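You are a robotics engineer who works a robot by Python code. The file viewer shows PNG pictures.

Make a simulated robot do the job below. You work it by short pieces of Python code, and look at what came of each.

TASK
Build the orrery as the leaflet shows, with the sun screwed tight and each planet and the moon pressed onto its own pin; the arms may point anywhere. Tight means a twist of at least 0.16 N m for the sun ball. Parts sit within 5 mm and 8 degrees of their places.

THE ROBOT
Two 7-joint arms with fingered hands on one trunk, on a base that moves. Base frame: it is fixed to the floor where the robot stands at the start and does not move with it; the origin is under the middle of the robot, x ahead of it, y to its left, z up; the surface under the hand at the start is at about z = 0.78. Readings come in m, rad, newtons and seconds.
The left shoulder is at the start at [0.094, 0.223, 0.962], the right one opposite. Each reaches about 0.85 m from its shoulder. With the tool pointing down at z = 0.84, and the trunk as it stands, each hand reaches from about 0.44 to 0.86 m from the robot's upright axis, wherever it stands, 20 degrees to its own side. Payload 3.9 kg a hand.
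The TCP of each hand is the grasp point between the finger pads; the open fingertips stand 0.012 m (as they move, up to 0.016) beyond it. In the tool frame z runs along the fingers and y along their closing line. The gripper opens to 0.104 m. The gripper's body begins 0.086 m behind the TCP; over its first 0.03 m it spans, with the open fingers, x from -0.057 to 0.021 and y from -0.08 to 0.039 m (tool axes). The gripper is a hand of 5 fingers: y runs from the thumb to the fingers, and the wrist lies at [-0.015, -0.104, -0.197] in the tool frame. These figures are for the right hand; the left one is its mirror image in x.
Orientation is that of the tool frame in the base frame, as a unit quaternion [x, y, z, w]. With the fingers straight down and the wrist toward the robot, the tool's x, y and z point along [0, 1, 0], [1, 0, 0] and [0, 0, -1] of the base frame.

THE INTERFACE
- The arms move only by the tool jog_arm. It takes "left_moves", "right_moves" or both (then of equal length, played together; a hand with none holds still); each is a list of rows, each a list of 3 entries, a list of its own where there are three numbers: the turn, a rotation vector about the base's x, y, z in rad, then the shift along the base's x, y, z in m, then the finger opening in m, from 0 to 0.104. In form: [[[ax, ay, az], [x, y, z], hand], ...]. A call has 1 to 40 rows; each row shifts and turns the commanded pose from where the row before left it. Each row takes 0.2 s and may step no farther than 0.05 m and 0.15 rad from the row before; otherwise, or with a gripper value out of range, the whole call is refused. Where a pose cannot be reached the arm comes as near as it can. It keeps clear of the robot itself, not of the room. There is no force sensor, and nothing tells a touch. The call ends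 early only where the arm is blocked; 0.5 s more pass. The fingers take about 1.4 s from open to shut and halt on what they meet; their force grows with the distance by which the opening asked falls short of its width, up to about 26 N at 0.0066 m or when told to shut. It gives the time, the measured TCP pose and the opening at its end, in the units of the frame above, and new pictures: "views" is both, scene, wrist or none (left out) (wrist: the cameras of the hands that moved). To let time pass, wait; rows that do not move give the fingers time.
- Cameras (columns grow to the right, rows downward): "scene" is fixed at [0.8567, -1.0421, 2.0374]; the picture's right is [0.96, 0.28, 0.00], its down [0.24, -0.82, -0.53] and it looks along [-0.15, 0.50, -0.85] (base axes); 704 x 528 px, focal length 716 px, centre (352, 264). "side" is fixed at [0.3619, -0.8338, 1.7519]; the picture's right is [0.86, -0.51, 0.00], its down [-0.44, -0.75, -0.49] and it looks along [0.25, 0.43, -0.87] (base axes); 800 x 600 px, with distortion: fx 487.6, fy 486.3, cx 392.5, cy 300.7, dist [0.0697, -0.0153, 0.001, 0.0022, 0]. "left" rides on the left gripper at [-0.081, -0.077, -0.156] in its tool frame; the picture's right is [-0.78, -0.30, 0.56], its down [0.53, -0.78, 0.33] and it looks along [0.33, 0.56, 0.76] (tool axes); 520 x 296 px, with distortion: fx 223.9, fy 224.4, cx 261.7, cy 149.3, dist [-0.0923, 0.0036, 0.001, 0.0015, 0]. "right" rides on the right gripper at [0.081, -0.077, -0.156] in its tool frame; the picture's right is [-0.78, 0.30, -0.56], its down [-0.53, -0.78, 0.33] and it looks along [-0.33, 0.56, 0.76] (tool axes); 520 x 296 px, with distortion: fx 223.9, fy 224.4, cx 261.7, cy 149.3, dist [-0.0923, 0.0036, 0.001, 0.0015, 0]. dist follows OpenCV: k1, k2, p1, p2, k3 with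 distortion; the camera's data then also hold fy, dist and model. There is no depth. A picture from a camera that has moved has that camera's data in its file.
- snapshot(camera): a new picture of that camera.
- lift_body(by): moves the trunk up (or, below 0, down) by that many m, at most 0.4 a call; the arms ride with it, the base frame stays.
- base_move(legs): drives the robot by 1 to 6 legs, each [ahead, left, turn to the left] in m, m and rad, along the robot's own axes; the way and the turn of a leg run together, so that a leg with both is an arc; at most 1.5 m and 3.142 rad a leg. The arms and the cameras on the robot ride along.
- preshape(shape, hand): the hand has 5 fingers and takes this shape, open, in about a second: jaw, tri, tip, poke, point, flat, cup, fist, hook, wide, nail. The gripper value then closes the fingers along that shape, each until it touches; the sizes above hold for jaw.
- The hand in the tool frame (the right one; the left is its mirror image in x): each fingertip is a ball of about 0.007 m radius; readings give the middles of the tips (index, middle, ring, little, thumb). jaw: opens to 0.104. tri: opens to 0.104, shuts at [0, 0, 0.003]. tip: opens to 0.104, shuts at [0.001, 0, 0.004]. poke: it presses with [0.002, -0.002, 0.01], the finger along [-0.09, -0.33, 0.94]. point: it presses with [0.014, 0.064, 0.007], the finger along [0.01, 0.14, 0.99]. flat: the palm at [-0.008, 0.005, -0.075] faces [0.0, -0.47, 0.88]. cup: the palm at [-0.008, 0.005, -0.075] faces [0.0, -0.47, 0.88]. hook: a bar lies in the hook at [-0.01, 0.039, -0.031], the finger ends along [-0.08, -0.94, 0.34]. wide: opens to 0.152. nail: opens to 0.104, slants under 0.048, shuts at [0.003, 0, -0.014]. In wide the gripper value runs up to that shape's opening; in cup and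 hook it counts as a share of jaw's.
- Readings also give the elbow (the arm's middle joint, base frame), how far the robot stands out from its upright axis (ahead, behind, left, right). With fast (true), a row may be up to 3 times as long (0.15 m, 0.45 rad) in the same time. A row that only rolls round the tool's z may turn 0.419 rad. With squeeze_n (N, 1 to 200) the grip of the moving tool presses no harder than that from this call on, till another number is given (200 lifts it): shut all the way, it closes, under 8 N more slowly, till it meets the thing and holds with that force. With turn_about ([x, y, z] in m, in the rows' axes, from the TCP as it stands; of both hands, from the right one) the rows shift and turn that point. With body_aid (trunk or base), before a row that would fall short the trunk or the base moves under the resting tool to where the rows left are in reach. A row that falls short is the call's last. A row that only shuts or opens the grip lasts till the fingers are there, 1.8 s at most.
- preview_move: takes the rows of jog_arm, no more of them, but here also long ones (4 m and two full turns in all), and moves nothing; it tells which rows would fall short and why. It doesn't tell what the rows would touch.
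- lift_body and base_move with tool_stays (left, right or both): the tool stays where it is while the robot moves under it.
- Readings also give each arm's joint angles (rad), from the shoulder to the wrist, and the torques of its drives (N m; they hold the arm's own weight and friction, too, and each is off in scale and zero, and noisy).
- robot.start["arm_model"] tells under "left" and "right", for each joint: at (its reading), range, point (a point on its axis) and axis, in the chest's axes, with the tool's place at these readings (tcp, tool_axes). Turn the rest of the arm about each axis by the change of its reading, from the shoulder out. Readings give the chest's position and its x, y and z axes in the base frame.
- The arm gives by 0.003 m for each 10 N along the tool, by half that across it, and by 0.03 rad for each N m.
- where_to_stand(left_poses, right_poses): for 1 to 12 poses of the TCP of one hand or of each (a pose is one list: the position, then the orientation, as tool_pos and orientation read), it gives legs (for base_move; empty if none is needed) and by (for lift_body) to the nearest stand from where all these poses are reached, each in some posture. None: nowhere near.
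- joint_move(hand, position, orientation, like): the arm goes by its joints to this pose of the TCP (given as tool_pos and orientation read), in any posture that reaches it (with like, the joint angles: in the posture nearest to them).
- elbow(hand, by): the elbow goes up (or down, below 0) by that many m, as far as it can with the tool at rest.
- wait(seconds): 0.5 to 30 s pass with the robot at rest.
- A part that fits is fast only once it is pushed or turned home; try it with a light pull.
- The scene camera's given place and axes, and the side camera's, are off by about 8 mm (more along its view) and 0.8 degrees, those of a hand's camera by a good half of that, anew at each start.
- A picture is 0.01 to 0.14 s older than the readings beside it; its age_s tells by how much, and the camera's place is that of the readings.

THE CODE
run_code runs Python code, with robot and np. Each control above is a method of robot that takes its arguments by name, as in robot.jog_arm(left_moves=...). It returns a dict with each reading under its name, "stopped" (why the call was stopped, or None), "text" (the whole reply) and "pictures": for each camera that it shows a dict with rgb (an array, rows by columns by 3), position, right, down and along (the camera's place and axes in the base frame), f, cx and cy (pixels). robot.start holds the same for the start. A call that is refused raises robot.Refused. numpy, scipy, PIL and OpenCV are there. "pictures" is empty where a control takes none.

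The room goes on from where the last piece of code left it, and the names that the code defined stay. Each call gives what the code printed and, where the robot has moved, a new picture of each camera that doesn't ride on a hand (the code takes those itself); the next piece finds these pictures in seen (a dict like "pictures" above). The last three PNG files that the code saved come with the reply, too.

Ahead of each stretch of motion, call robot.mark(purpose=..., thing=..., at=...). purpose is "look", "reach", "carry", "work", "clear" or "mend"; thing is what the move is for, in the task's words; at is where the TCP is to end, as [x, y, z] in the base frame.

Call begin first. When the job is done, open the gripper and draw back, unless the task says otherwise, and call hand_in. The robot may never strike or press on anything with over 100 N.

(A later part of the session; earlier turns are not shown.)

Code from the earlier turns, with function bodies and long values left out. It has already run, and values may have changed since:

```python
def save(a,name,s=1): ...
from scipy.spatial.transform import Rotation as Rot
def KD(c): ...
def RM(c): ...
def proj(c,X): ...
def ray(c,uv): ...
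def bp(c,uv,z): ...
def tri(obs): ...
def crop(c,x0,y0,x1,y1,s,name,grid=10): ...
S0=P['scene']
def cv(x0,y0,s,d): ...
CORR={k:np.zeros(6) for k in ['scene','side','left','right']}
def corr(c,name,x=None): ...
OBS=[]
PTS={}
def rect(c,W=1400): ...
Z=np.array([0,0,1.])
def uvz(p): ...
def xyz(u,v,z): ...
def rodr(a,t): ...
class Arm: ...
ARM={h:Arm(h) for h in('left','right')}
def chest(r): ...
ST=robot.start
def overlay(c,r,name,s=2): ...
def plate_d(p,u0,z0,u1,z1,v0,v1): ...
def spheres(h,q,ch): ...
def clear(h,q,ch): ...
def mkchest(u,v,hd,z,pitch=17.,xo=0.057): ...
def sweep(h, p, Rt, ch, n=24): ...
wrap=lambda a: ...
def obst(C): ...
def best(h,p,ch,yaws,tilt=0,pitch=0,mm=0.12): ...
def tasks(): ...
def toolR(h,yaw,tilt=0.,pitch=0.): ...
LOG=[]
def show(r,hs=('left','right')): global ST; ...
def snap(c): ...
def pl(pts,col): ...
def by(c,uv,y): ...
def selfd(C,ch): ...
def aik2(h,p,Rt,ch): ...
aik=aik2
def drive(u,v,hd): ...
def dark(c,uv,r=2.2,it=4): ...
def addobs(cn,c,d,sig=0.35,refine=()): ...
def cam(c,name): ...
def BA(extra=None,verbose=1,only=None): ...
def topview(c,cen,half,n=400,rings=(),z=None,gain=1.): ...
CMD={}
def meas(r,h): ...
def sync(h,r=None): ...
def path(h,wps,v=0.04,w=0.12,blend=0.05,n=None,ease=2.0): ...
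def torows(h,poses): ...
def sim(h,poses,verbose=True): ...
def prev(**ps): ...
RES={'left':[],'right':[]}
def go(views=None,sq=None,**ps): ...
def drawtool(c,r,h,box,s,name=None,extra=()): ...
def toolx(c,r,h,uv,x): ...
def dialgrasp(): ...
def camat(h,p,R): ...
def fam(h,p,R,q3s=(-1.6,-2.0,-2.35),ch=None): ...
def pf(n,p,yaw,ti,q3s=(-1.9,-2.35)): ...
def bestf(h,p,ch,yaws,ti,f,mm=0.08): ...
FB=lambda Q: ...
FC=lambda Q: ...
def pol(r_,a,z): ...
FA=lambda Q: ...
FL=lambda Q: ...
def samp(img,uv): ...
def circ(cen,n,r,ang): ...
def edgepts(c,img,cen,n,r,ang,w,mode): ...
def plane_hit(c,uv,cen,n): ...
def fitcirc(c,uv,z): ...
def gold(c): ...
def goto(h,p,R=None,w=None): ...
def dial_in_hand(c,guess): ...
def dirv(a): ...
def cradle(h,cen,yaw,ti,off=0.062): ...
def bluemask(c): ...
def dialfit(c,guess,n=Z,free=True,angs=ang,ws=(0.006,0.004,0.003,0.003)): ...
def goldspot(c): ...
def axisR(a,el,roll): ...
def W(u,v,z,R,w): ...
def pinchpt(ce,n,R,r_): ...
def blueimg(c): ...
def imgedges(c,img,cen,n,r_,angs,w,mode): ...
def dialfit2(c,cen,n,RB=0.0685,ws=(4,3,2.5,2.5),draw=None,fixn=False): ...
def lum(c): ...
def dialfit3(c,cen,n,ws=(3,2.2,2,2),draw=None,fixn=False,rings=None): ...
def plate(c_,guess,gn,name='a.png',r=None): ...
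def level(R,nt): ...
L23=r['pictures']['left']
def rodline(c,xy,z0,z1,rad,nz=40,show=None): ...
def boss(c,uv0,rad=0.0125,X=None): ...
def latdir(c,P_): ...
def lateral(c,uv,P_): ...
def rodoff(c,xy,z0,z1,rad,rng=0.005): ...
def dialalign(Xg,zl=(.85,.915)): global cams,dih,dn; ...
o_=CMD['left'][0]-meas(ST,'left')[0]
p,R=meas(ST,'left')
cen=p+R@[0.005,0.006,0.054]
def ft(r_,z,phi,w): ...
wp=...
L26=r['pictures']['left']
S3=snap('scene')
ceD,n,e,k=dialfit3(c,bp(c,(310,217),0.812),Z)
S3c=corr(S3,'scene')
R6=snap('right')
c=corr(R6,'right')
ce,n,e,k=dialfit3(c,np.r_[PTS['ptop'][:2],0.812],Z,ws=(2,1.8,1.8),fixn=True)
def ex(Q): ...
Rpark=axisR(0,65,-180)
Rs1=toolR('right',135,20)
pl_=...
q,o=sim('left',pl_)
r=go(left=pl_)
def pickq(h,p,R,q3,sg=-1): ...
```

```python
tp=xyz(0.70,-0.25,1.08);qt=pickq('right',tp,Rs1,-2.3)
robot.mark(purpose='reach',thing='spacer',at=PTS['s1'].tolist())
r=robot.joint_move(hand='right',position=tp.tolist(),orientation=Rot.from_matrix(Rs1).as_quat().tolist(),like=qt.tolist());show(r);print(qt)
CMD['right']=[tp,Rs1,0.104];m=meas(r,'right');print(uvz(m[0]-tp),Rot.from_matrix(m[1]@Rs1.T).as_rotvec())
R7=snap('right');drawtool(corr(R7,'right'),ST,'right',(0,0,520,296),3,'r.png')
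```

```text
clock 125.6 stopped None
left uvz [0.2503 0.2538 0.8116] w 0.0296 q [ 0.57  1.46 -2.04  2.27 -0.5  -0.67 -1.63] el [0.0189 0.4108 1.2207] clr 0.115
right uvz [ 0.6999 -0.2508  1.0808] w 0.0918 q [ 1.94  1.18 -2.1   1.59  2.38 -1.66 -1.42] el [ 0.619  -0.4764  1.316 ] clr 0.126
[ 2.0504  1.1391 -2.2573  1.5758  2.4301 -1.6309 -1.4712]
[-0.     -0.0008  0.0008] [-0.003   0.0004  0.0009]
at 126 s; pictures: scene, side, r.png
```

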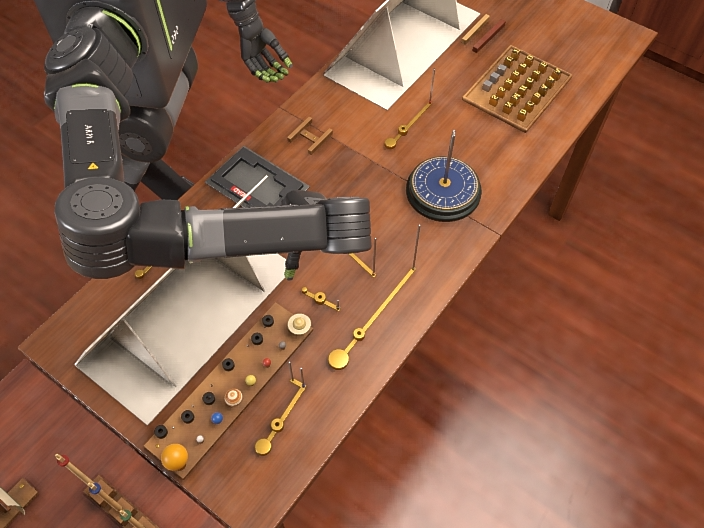

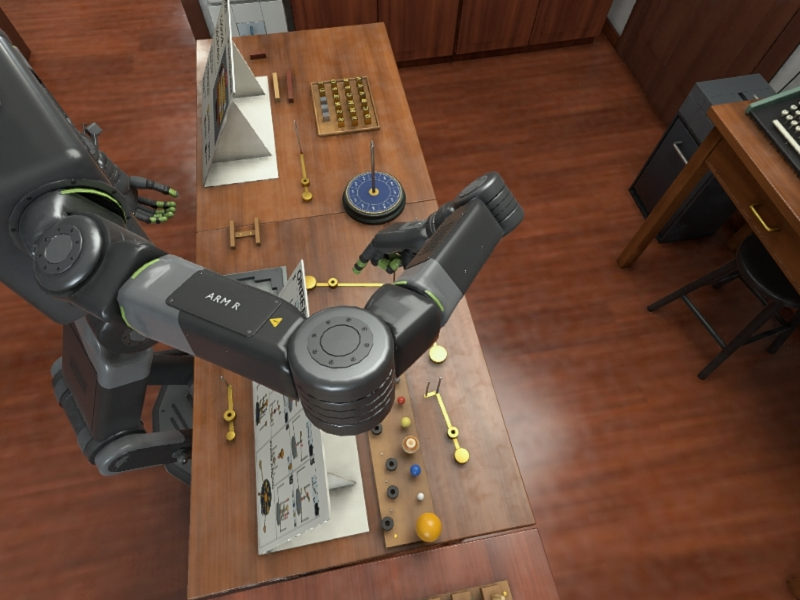

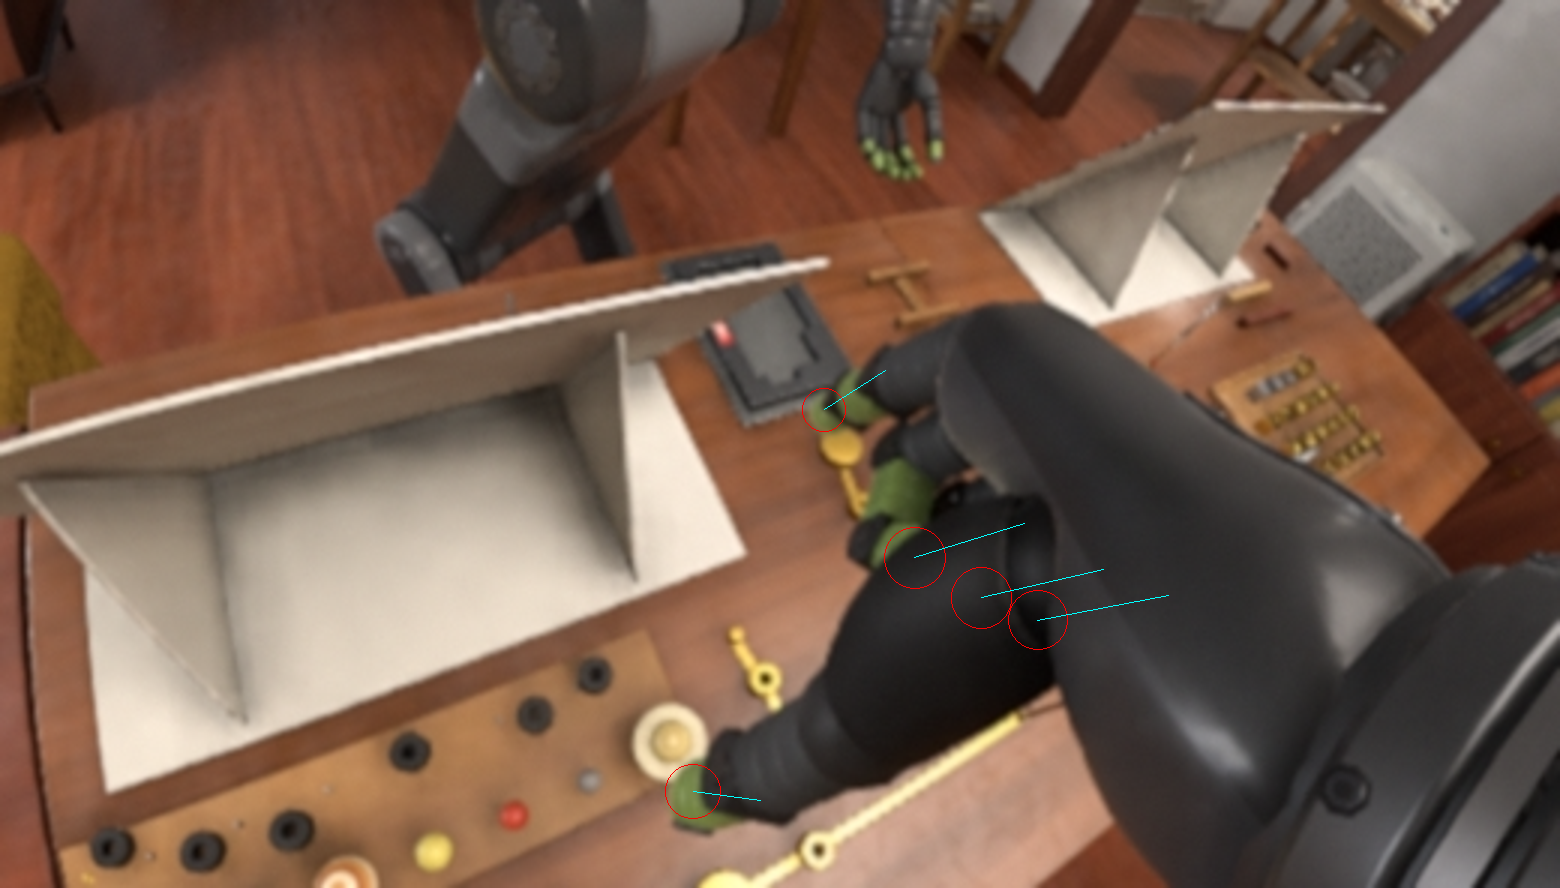

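```python
d_=cv(0,0,3,dict(s1=(594,674),s2=(534,714),s3=(409,750),s4=(291,830),s5=(202,851),s6=(111,847),hMe=(765,679),hSa=(818,850),bSa=(671,742),bMe=(589,780),bMa=(514,815),bVe=(434,853)))
addobs('right',R7,d_,0.4,('hMe','hSa','s1','s2','s3','s4','s5','s6'))
BA(ex,1,['ptop','s1','s2','s3','s4','s5','s6','hSa','hMe','bSa','bMe'])
c=cam(R7,'right');print('L2 top',uvz(bp(c,(1218/3,104/3),1.047)),'L1 top',uvz(bp(c,(828/3,262/3),1.047)),'gusset foot',uvz(bp(c,(636/3,579/3),0.783)),uvz(bp(c,(246/3,720/3),0.783)))
p1=path('right',[(np.r_[PTS['s1'][:2],0]+xyz(0.02,0,0.95),Rs1,0.06),(PTS['s1']+[0,0,0.05],Rs1,0.045)],v=0.04,blend=0.06);q,o=sim('right',p1);print(o[:,0].round(3))
pv=robot.preview_move(right_moves=torows('right',p1))['text'];print(pv[:120])
if 'short' not in pv:
    r=go(right=p1,views='wrist');R8=r['pictures']['right'];print(r['right_fingertips']);drawtool(corr(R8,'right'),ST,'right',(0,0,520,296),3,'r.png')
```

```text
cost 73.42425580081004 463
scene [-0.0037  0.0025  0.0053 -0.0044 -0.0062 -0.0128]
side [ 0.003  -0.0022  0.0056  0.0031  0.0081 -0.0002]
left [ 0.0039  0.001   0.0012 -0.0063  0.0001  0.005 ]
right [0.0035 0.0022 0.0057 0.0051 0.     0.0044]
left [ 0.0001 -0.0004 -0.0004  0.0005  0.0007 -0.0006]
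right [ 0.0003 -0.0004 -0.0001  0.0011  0.0005  0.0009]
left [ 0.0001  0.0003  0.0001 -0.0007  0.0008  0.0005]
right [ 0.0004  0.0002  0.     -0.0006  0.0013 -0.0008]
left [ 0.0001 -0.0004  0.0001  0.0005 -0.0008 -0.0011]
right [-0.0002  0.0006  0.0004 -0.0014 -0.0008 -0.0004]
left [-0.0001  0.0002  0.0003 -0.0008 -0.0006  0.0011]
right [ 0.0002 -0.0001 -0.0005  0.0009 -0.0001 -0.0008]
left [-0.0003  0.0003  0.     -0.0004 -0.0004  0.0002]
left [0.0001 0.     0.0001 0.0001 0.0001 0.0001]
right [-0.0001 -0.0001  0.0001  0.0006 -0.0003 -0.    ]
left [ 0.0002 -0.0001 -0.0001  0.0001  0.0002  0.0005]
right [-0.0003 -0.0001  0.0002  0.     -0.0006  0.0018]
ptop [0.7465 0.1936 0.9749] [0.5 0.  0.7 0.3 0.9 0.8 0.5 0.4 0.3]
s1 [ 0.6518 -0.2816  0.7992] [0.2 0.3 0.4 0.  0.3]
s2 [ 0.6601 -0.3232  0.7992] [0.1 0.2 0.5 0.4]
s3 [ 0.6524 -0.3962  0.7992] [0.3 0.1 0.3]
s4 [ 0.6685 -0.4671  0.7992] [0.3 0.1 0.3]
s5 [ 0.6618 -0.5144  0.7991] [0.1 0.3 0.4]
s6 [ 0.6432 -0.5631  0.7992] [0.3 0.3 0.1]
hSa [ 0.8073 -0.1963  0.7927] [0.2 0.1 0.4 0.  0.2 0.  0.1 0.3 0.3]
hMe [ 0.6983 -0.1794  0.7927] [0.1 0.2 0.2 0.3 0.3 0.1 0.2 0.3 0.1]
bSa [ 0.71   -0.2557  0.811 ] [0.2 0.3 0.8 0.1 0.2 0.1]
bMe [ 0.7095 -0.3072  0.8026] [0.2 0.1 0.4 0.1 0.3]
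L2 top [0.4747 0.303  1.047 ] L1 top [ 0.5726 -0.1492  1.047 ] gusset foot [ 0.5986 -0.2311  0.783 ] [ 0.5971 -0.4825  0.783 ]
right n 7 min clr 0.061 @6 end 0.061 err 0.0000 margin 0.33 q [ 1.45  1.1  -2.24  1.5   2.32 -1.18 -1.77] el [ 0.6335 -0.4552  1.2406]
[0.115 0.095 0.084 0.087 0.092 0.072 0.061]
every row is in reach
right fingertips at the last pose, as now bent (base frame): [[0.49, -0.435, 0.847], [0.54, -0.48,
right meas-cmd uvz [-0.4755  0.089   0.2229] mm [-0.0031 -0.0011 -0.0015]
clock 130.3 stopped None
right uvz [ 0.6513 -0.2815  0.8494] w 0.045 q [ 1.39  1.13 -2.13  1.51  2.26 -1.21 -1.72] el [ 0.6299 -0.4621  1.2315] clr 0.061
["right joints allow a turn about the tool's z of: [3.84, -1.92]"]
[[0.0007, 0.0287, 0.0035], [-0.0092, -0.004, -0.0474], [-0.0243, -0.0071, -0.0543], [-0.0368, -0.0089, -0.0614], [0.0004, -0.0301, 0.0032]]
at 130 s; pictures: scene, side, r.png
```

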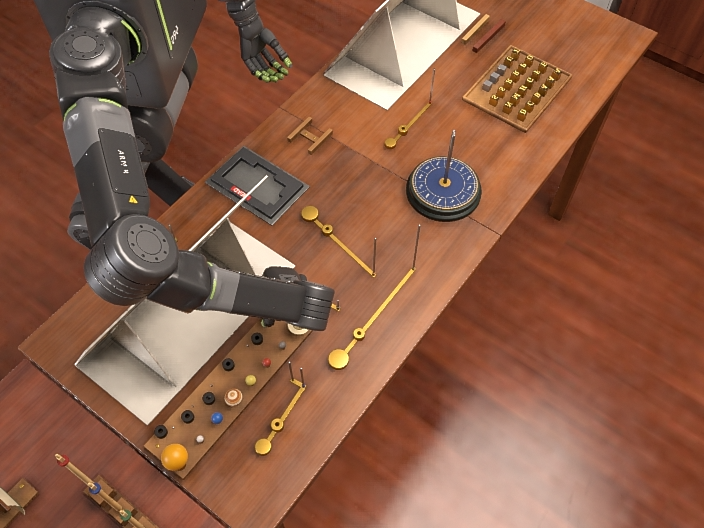

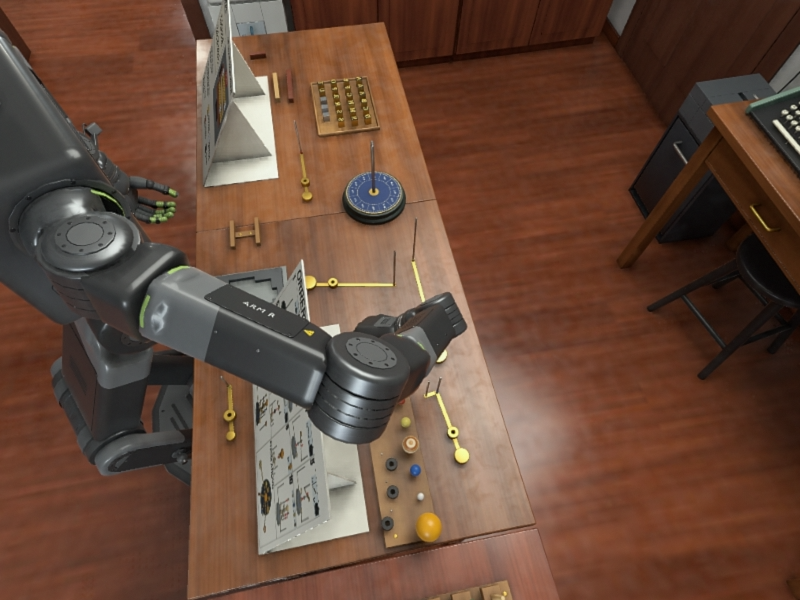

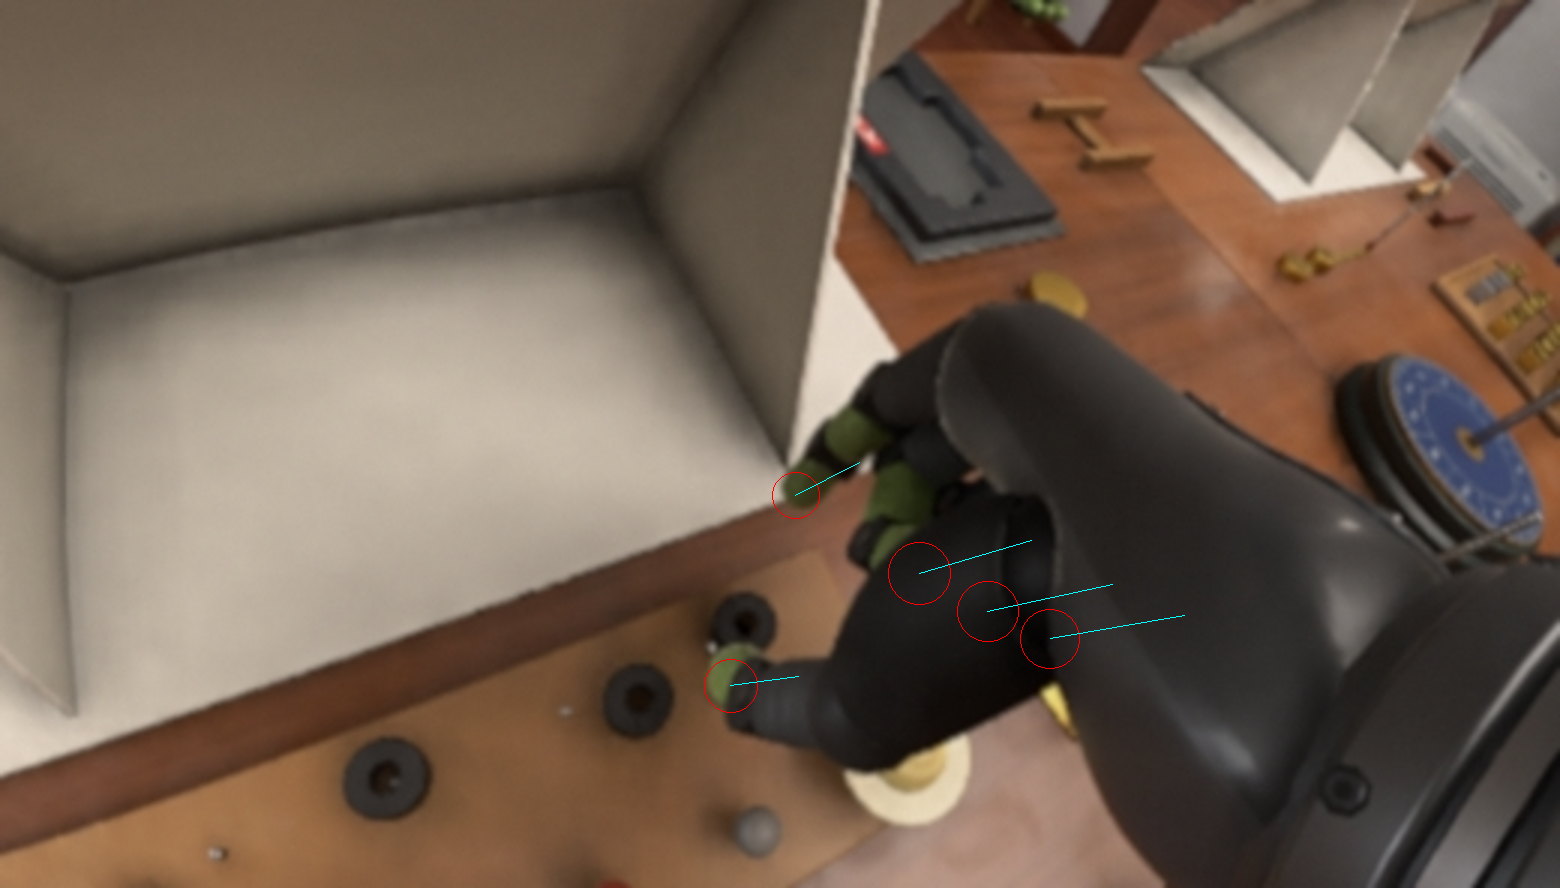

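```python
import inspect
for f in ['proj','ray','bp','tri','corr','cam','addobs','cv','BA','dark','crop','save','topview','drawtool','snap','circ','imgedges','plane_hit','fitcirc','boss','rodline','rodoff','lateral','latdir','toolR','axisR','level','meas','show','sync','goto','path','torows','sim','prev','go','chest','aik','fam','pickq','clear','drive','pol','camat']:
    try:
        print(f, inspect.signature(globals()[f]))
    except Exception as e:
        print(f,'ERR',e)
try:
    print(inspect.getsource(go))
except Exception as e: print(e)
print({k:np.round(uvz(v),4).tolist() for k,v in PTS.items()})
print(type(R8), R8.keys() if hasattr(R8,'keys') else '')
print(CORR)
```

```text
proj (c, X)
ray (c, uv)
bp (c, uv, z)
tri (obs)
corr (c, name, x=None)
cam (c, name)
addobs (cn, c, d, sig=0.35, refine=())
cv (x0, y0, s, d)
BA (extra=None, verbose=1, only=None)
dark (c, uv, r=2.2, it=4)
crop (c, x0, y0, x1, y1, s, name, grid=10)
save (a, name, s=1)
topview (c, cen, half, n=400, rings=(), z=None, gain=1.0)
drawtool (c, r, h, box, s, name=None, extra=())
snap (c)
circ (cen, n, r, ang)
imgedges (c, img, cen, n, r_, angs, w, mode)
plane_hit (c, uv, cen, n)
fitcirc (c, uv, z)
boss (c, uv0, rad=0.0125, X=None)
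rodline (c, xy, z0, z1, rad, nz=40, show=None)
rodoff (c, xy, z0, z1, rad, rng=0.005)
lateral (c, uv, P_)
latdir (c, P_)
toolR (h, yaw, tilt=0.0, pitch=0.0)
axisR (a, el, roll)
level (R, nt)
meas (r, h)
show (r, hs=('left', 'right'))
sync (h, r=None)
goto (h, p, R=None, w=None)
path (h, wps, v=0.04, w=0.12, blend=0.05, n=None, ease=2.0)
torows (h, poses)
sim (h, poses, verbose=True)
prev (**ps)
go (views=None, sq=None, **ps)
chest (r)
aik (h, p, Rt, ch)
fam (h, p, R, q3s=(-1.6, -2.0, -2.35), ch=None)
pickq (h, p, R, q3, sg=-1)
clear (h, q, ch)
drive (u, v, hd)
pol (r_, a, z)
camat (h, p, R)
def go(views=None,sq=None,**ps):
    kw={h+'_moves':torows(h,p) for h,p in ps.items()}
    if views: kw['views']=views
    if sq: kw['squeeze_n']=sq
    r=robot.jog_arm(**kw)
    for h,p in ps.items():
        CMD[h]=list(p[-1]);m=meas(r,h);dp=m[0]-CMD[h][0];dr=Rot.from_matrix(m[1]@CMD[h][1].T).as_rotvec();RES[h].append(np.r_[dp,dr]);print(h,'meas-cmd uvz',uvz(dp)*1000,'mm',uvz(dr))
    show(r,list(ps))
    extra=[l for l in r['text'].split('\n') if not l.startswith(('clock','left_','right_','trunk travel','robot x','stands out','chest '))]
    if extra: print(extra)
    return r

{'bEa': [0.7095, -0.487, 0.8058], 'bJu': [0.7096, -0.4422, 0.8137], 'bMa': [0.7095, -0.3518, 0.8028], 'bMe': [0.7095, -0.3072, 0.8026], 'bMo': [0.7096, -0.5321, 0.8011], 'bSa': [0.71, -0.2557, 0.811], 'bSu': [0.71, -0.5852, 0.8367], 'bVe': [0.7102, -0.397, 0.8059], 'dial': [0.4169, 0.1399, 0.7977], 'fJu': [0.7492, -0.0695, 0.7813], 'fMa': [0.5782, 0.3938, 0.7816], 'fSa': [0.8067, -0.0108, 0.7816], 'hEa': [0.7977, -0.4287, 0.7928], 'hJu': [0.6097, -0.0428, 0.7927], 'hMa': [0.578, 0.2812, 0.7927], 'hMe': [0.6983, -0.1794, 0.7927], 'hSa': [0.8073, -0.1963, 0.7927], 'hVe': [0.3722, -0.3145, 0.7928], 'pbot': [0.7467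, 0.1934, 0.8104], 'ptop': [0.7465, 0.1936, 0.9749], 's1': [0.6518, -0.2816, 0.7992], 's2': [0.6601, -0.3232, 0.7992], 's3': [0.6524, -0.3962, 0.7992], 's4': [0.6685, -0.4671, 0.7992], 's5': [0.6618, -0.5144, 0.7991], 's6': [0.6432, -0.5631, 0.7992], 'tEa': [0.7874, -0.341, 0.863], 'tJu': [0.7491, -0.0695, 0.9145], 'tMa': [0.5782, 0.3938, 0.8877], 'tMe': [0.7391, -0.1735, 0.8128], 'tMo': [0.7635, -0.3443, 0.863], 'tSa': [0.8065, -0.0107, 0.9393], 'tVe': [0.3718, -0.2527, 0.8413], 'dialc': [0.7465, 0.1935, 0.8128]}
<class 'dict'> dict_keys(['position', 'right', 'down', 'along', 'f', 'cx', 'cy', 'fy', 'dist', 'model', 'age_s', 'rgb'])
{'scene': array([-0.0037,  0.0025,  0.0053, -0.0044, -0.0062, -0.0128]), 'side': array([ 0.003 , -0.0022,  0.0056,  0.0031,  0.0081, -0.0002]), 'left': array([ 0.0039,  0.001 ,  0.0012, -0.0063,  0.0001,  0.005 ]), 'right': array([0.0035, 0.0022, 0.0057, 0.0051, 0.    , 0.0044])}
at 130 s; pictures: none, as the robot has not moved
```

```python
save(R8['rgb'],'r8.png',3)
```

```text
at 130 s; pictures: r8.png
```

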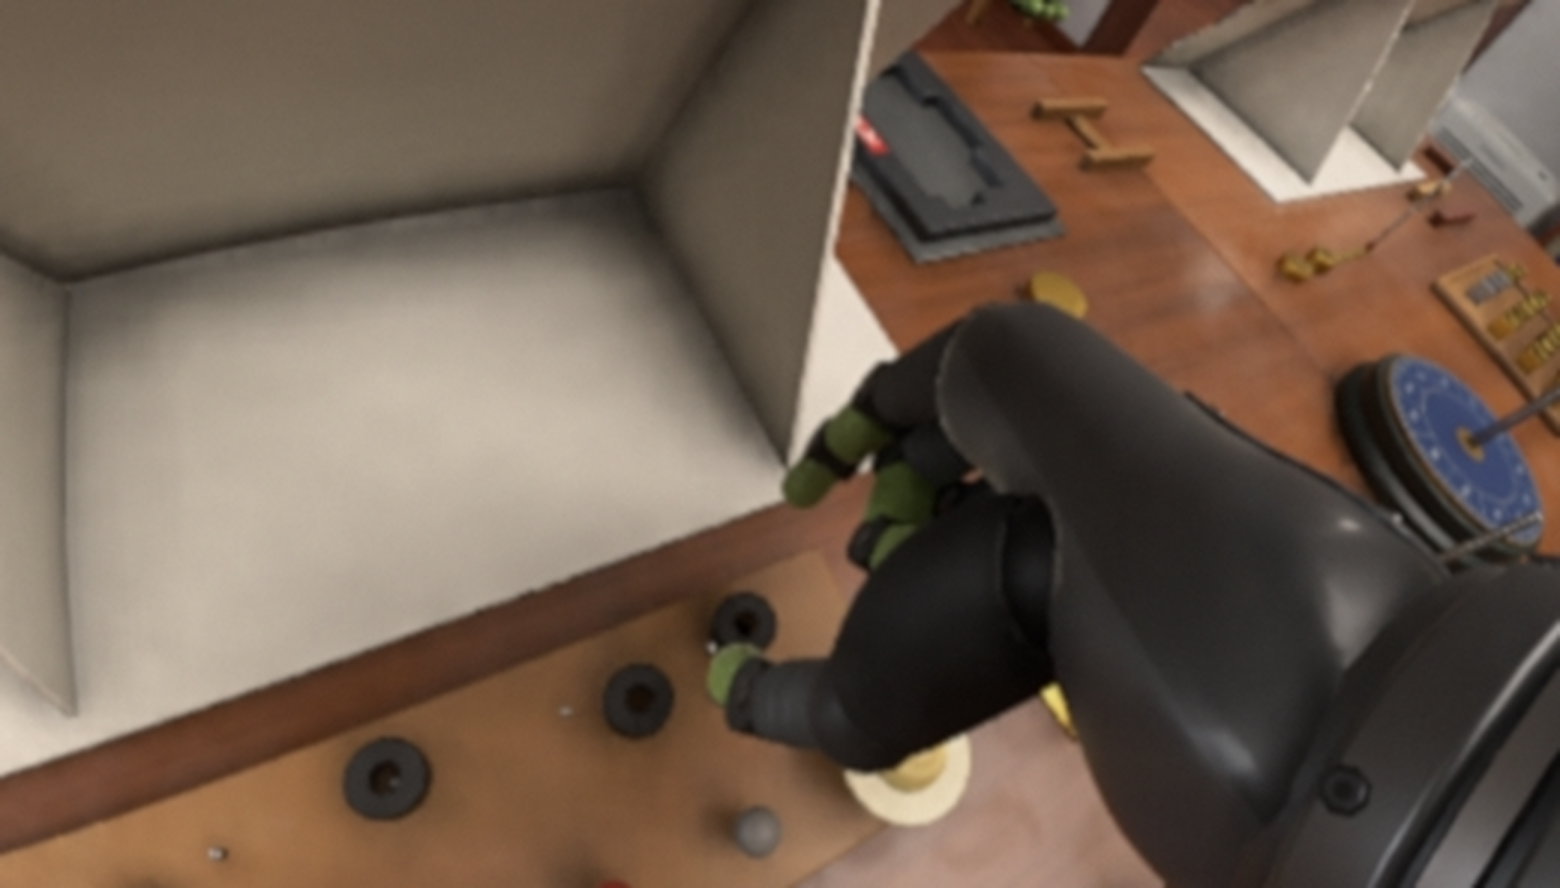

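```python
c=corr(R8,'right')
for k in ['s1','s2','s3','s4','bMe','bSa']: print(k,proj(c,PTS[k]))
crop(c,170,180,290,260,10,'a.png')
ims=[topview(c,PTS[k],0.025,400,rings=(0.011,0.0045),gain=1.8) for k in ['s1','s2','s3']]
save(np.hstack(ims),'b.png')
print(ST['right_fingertips'])
print(ST['text'])
```

```text
s1 [[246.0913 209.8533]]
s2 [[209.9906 235.373 ]]
s3 [[124.7956 261.9425]]
s4 [[ 43.4194 315.0482]]
bMe [[249.1532 279.9106]]
bSa [[300.0373 252.0819]]
[[0.0007, 0.0287, 0.0035], [-0.0092, -0.004, -0.0474], [-0.0243, -0.0071, -0.0543], [-0.0368, -0.0089, -0.0614], [0.0004, -0.0301, 0.0032]]
clock: 130.3
left_tool_pos: [0.322, 0.1527, 0.8115]
left_orientation: [-0.49, 0.704, -0.422, 0.295]
left_width: 0.0296
left_shape: wide
left_fingertips: [[-0.0057, 0.0215, 0.004], [0.0112, 0.0219, 0.0036], [0.0282, 0.0219, 0.0001], [0.0435, 0.0239, -0.0111], [-0.0001, -0.023, 0.0035]]
left_joint angles: [0.565, 1.464, -2.042, 2.274, -0.496, -0.667, -1.628]
left_joint torques: [1.84, 12.63, 0.78, 5.47, -0.37, 0.05, 0.07]
left_elbow: [0.1585, 0.3795, 1.2207]
right_tool_pos: [0.5155, -0.4876, 0.8494]
right_orientation: [-0.212, 0.962, -0.039, -0.17]
right_width: 0.045
right_shape: tip
right_fingertips: [[0.0007, 0.0287, 0.0035], [-0.0092, -0.004, -0.0474], [-0.0243, -0.0071, -0.0543], [-0.0368, -0.0089, -0.0614], [0.0004, -0.0301, 0.0032]]
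right_joint angles: [1.386, 1.129, -2.126, 1.513, 2.255, -1.21, -1.723]
right_joint torques: [9.48, 0.89, 8.12, 0.38, 0.87, -0.32, -0.03]
right_elbow: [0.4335, -0.6499, 1.2315]
right joints allow a turn about the tool's z of: [3.84, -1.92]
trunk travel left (down, up): [-0.385, 0.007]
robot x, y, heading: [0.2055, -0.1668, 0.137]
stands out: [0.426, 0.307, 0.616, 0.581]
chest position: [0.1745, -0.1699, 1.2705]
chest axes: [[0.9908, 0.1351, 0.0], [-0.1351, 0.9908, 0.0001], [0.0, -0.0001, 1.0]]
at 130 s; pictures: a.png, b.png
```

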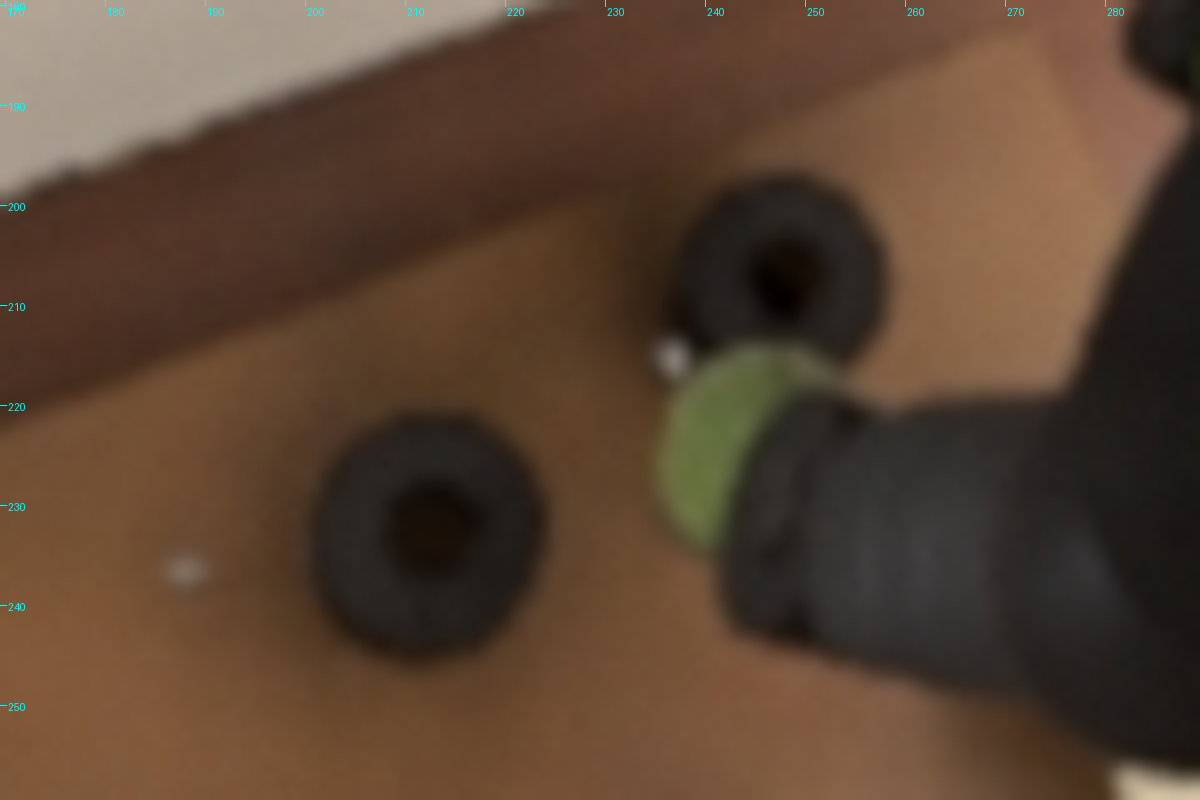

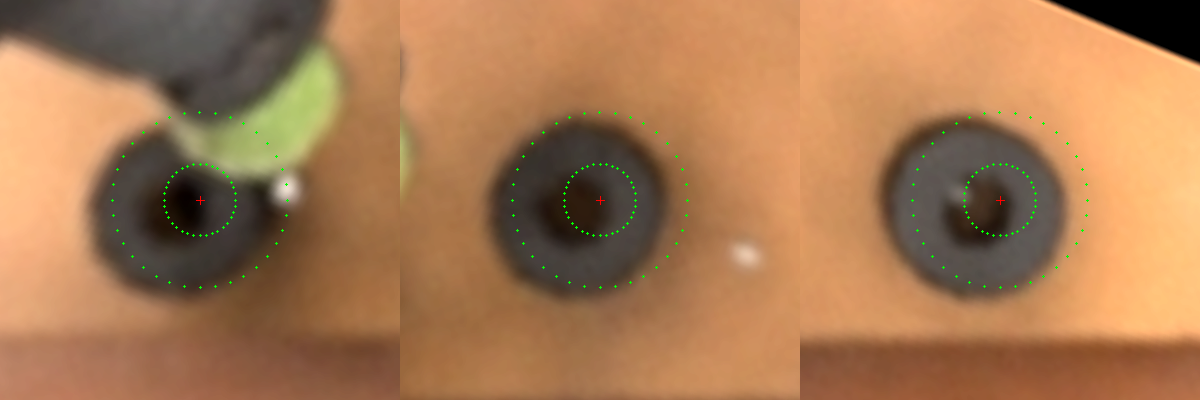

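```python
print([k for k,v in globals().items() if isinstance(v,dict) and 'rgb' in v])
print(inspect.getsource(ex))
addobs('right',R8,{'s1':(248.2,207.2),'s2':(212.7,232.3),'s3':(128.5,259),'bMe':(252,276.5)},0.4,refine=('s1','s2'))
BA(ex,1,['s1','s2','s3','bMe','ptop'])
```

```text
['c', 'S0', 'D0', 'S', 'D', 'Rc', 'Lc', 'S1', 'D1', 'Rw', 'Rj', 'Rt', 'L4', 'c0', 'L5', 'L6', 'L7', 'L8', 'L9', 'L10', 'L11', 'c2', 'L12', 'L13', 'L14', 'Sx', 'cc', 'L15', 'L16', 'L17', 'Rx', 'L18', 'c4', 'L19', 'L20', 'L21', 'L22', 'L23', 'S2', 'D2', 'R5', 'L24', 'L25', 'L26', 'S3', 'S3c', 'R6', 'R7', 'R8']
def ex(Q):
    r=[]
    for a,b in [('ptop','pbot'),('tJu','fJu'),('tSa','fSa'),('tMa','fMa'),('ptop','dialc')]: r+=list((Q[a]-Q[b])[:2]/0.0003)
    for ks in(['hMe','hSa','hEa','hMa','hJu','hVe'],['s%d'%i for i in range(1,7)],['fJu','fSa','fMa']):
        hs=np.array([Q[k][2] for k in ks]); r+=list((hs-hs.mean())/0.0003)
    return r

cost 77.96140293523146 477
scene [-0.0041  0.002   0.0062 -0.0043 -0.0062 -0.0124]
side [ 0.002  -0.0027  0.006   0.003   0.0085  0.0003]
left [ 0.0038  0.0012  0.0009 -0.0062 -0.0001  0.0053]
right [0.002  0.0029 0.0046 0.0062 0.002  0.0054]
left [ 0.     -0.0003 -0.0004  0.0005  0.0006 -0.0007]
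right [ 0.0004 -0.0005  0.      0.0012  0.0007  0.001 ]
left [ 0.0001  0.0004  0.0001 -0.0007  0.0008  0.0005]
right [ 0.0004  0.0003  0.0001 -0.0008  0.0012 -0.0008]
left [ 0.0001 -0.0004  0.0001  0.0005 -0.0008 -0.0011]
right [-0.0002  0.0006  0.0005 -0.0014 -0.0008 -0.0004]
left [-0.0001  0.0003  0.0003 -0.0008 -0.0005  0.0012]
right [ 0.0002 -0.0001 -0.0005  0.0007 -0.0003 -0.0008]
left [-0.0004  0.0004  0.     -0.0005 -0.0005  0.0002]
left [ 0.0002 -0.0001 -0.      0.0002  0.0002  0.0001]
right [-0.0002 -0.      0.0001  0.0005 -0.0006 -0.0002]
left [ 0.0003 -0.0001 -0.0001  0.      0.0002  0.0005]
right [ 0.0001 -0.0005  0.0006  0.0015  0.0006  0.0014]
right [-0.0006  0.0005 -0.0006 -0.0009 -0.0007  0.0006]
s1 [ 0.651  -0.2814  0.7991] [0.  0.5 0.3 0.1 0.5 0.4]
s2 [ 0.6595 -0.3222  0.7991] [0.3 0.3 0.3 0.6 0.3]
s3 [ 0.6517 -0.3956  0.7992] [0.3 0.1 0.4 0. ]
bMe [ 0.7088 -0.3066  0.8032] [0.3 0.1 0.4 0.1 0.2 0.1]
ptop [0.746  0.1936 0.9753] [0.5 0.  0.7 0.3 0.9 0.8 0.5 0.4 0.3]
at 130 s; pictures: none, as the robot has not moved
```

```python
cen=xyz(0.66,-0.35,0.799)
ims=[topview(cam(p,n),cen,0.1,600,gain=1.5) for p,n in [(R6,'right'),(R7,'right'),(R8,'right'),(S0,'scene')]]
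save(np.vstack([np.hstack(ims[:2]),np.hstack(ims[2:])]),'a.png')
for p in (R6,R7,R8): print(uvz(p['position']))
```

```text
[ 0.6292 -0.2224  1.4954]
[ 0.7382 -0.3214  1.2534]
[ 0.6876 -0.352   1.0233]
at 130 s; pictures: a.png
```

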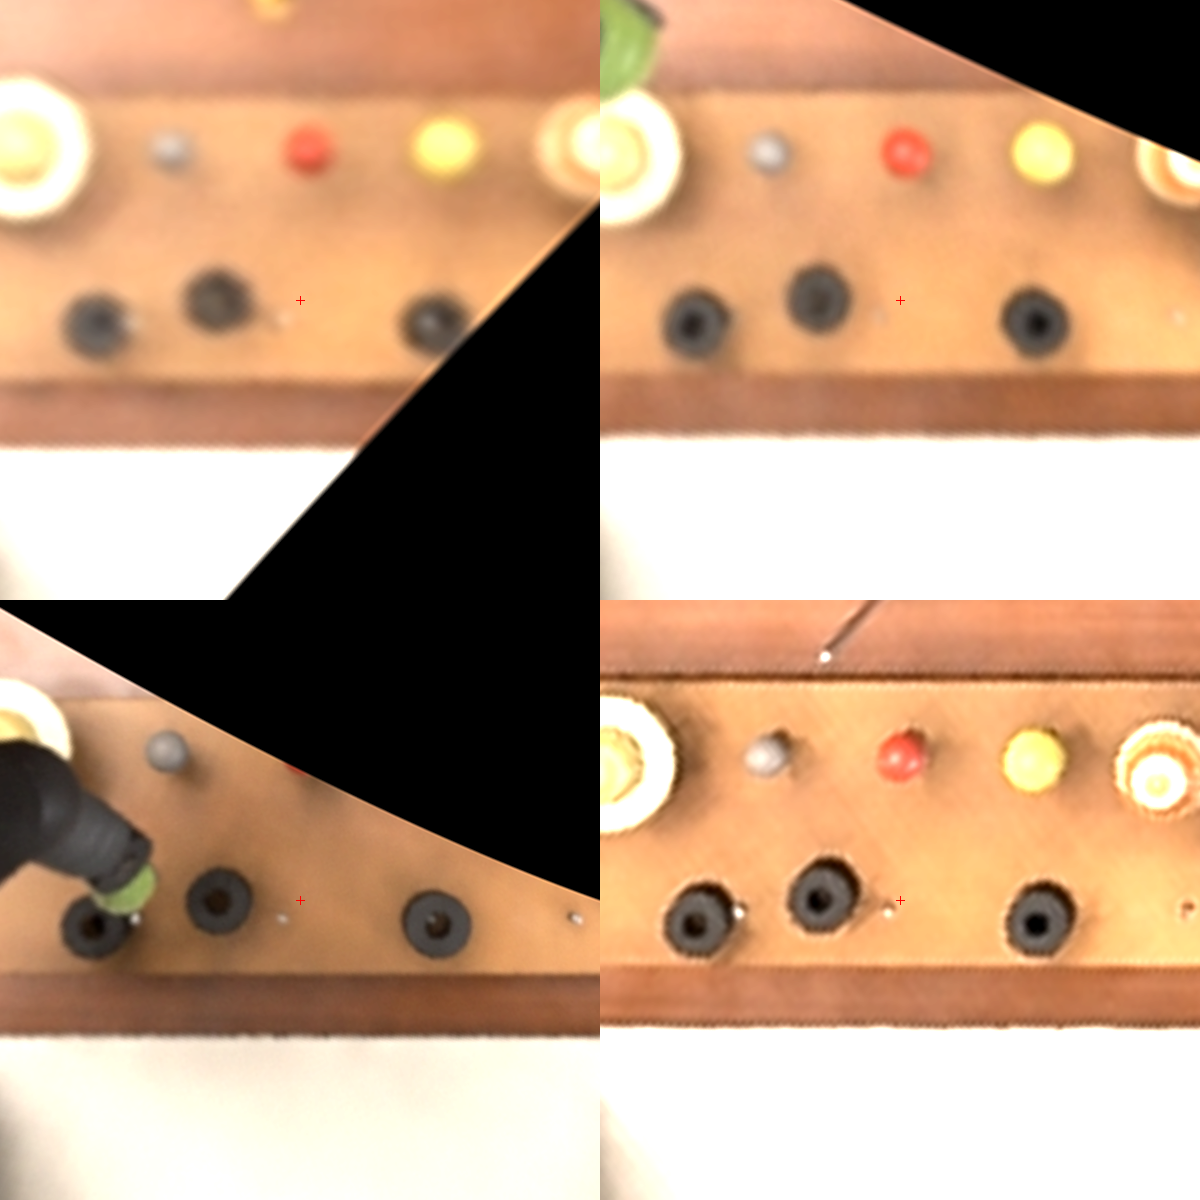

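```python
TIPOFF=np.array([0.0005,-0.0007,0.0037])
def tcp_for(cen,R): return np.array(cen)-R@TIPOFF
Rg=toolR('right',150,20)
cs=PTS['s1'].copy();cs[2]=0.7950
pg=tcp_for(cs,Rg)
ps=path('right',[(pg+[0,0,0.02],Rg,0.038),(pg,None,None)],v=0.02,blend=0.01)
sim('right',ps);print(len(ps),uvz(pg))
# afterwards: carry to the post
for yaw in (0,30,60,90,120):
    Rp=toolR('right',yaw,20)
    print(yaw,[fam('right',xyz(0.746,0.1936,z),Rp,q3s=(-2.0,)) for z in (1.0,0.82)])
```

```text
right n 5 min clr 0.032 @4 end 0.032 err 0.0001 margin 0.42 q [ 1.27  0.95 -2.14  1.36  2.2  -1.23 -1.93] el [ 0.6485 -0.4162  1.2018]
5 [ 0.6512 -0.2796  0.7983]
0 [[' 1.67  0.20 -2.00  1.49  0.92 -1.10  2.20 c180', ' 1.67  0.20 -2.00  1.49 -2.22  1.10 -0.94 c180'], [' 1.23  0.11 -1.97  1.14  0.55 -0.95  2.23 c61', ' 1.23  0.11 -1.97  1.14 -2.59  0.95 -0.91 c61']]
30 [[' 1.66  0.34 -1.99  1.47  1.04 -0.69  1.59 c176', ' 1.66  0.34 -1.99  1.47 -2.11  0.69 -1.56 c176'], [' 1.27  0.21 -2.02  1.12  0.70 -0.48  1.71 c74', ' 1.27  0.21 -2.02  1.12 -2.45  0.48 -1.43 c74']]
60 [[' 1.65  0.33 -2.02  1.23  1.99 -0.49  0.26 c173', ' 1.65  0.33 -2.02  1.23 -1.15  0.49 -2.88 c173'], [' 1.26  0.16 -2.02  0.81  2.28 -0.36 -0.25 c77', ' 1.26  0.16 -2.02  0.81 -0.86  0.36  2.89 c77']]
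90 [[' 1.56  0.15 -1.99  0.74  2.60 -0.96 -0.75 c156', ' 1.56  0.15 -1.99  0.74 -0.54  0.96  2.39 c156'], ['unreach']]
120 [['unreach'], ['unreach']]
at 130 s; pictures: none, as the robot has not moved
```

```python
robot.mark(purpose='reach',thing='first spacer',at=pg.tolist())
r=go(right=ps,views='wrist')
R9=r['pictures']['right'];c=corr(R9,'right')
drawtool(c,ST,'right',np.array([200,130,320,230]),9,'a.png',extra=[(circ(PTS['s1'],Z,0.011,np.linspace(0,6.3,40))-meas(ST,'right')[0])@meas(ST,'right')[1]])
save(topview(c,PTS['s1'],0.035,600,rings=(0.011,0.0045),gain=1.8),'b.png')
print(ST['right_fingertips'])
```

```text
right meas-cmd uvz [-0.3928  1.0521  3.3941] mm [-0.0025 -0.0049  0.0021]
clock 131.8 stopped None
right uvz [ 0.6509 -0.2785  0.8017] w 0.038 q [ 1.27  0.96 -2.13  1.38  2.19 -1.23 -1.91] el [ 0.6513 -0.419   1.2041] clr 0.032
["right joints allow a turn about the tool's z of: [1.222, -1.745]"]
[[0.0021, 0.0263, 0.0035], [-0.0092, -0.004, -0.0474], [-0.0243, -0.0071, -0.0543], [-0.0362, -0.0075, -0.0615], [0.0017, -0.0257, 0.0031]]
at 132 s; pictures: scene, side, a.png, b.png
```

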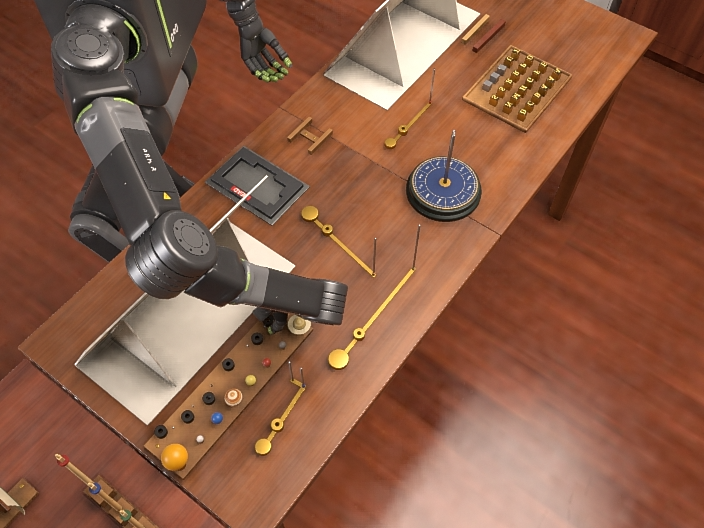

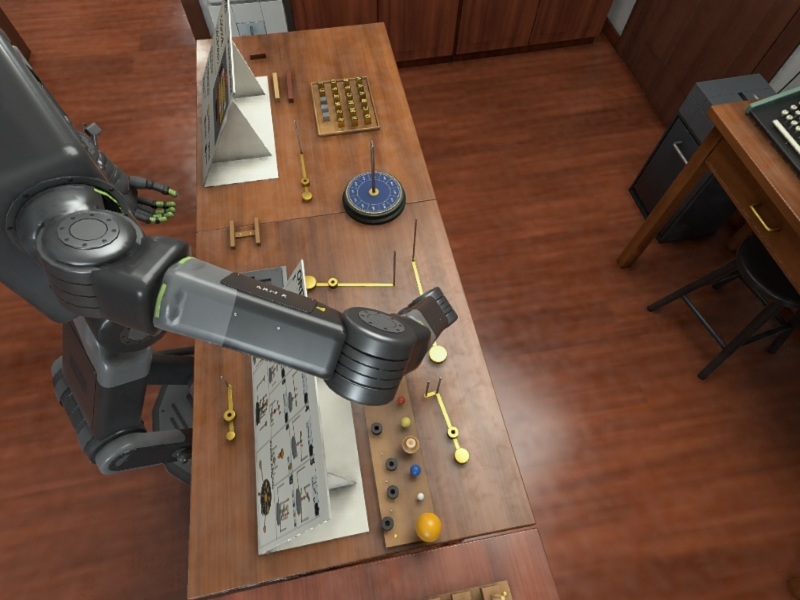

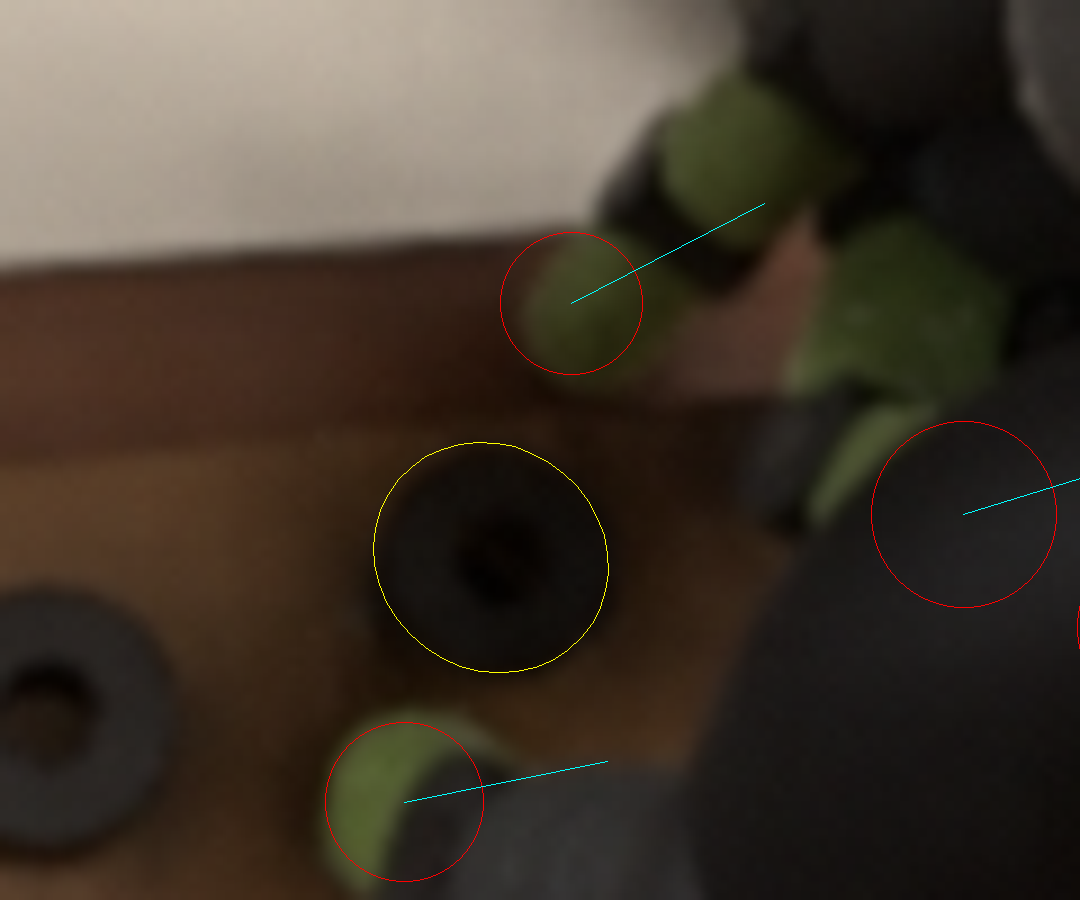

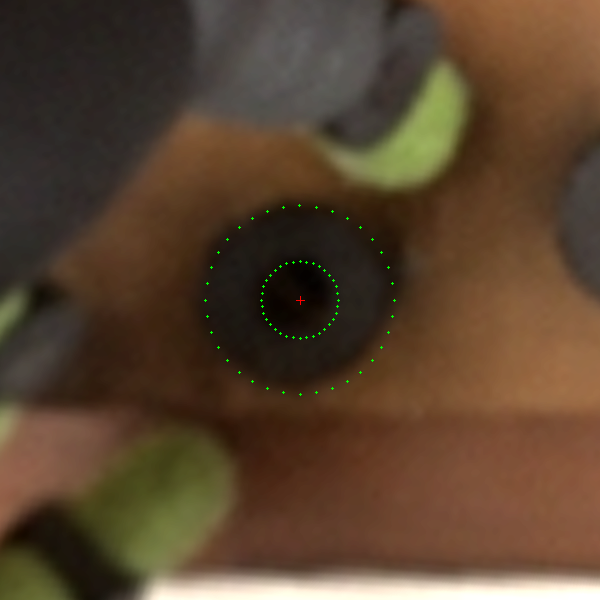

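```python
for L in LOG[-4:]: print(L['clock'],L['right_joint torques'],L['right_joint angles'],L['right_fingertips'][3])
s=robot.snapshot(camera='right');print(s['text'][:1500])
R9b=s['pictures']['right'];print(uvz(R9b['position']),uvz(R9['position']),R9['age_s'],R9b['age_s'])
g=lambda a,k=0.55:(255*(a/255.)**k).astype(np.uint8)
save(g(R9b['rgb']),'a.png',3)
print(np.round(np.array(RES['right'])*1000,1))
```

```text
120.7 [4.26, 7.72, 8.61, -2.89, -0.46, 0.62, -0.09] [0.239, 2.046, 0.344, 1.911, 1.953, -1.34, 0.471] [-0.0361, -0.0079, -0.0603]
125.6 [9.29, -3.83, 10.17, -0.46, 0.91, -0.04, -0.05] [1.944, 1.175, -2.101, 1.59, 2.379, -1.665, -1.419] [-0.0361, -0.0079, -0.0603]
130.3 [9.48, 0.89, 8.12, 0.38, 0.87, -0.32, -0.03] [1.386, 1.129, -2.126, 1.513, 2.255, -1.21, -1.723] [-0.0368, -0.0089, -0.0614]
131.8 [7.93, 2.15, 4.11, 0.58, -0.02, 0.33, -0.24] [1.271, 0.956, -2.131, 1.375, 2.187, -1.227, -1.906] [-0.0362, -0.0075, -0.0615]
taken
[ 0.7046 -0.3366  0.9747] [ 0.7046 -0.3366  0.9747] 0.038 0.038
[[-0.4  0.2  0.2 -3.3  0.  -1.5]
 [-0.   1.1  3.4 -4.  -3.8  2.1]]
at 132 s; pictures: a.png
```

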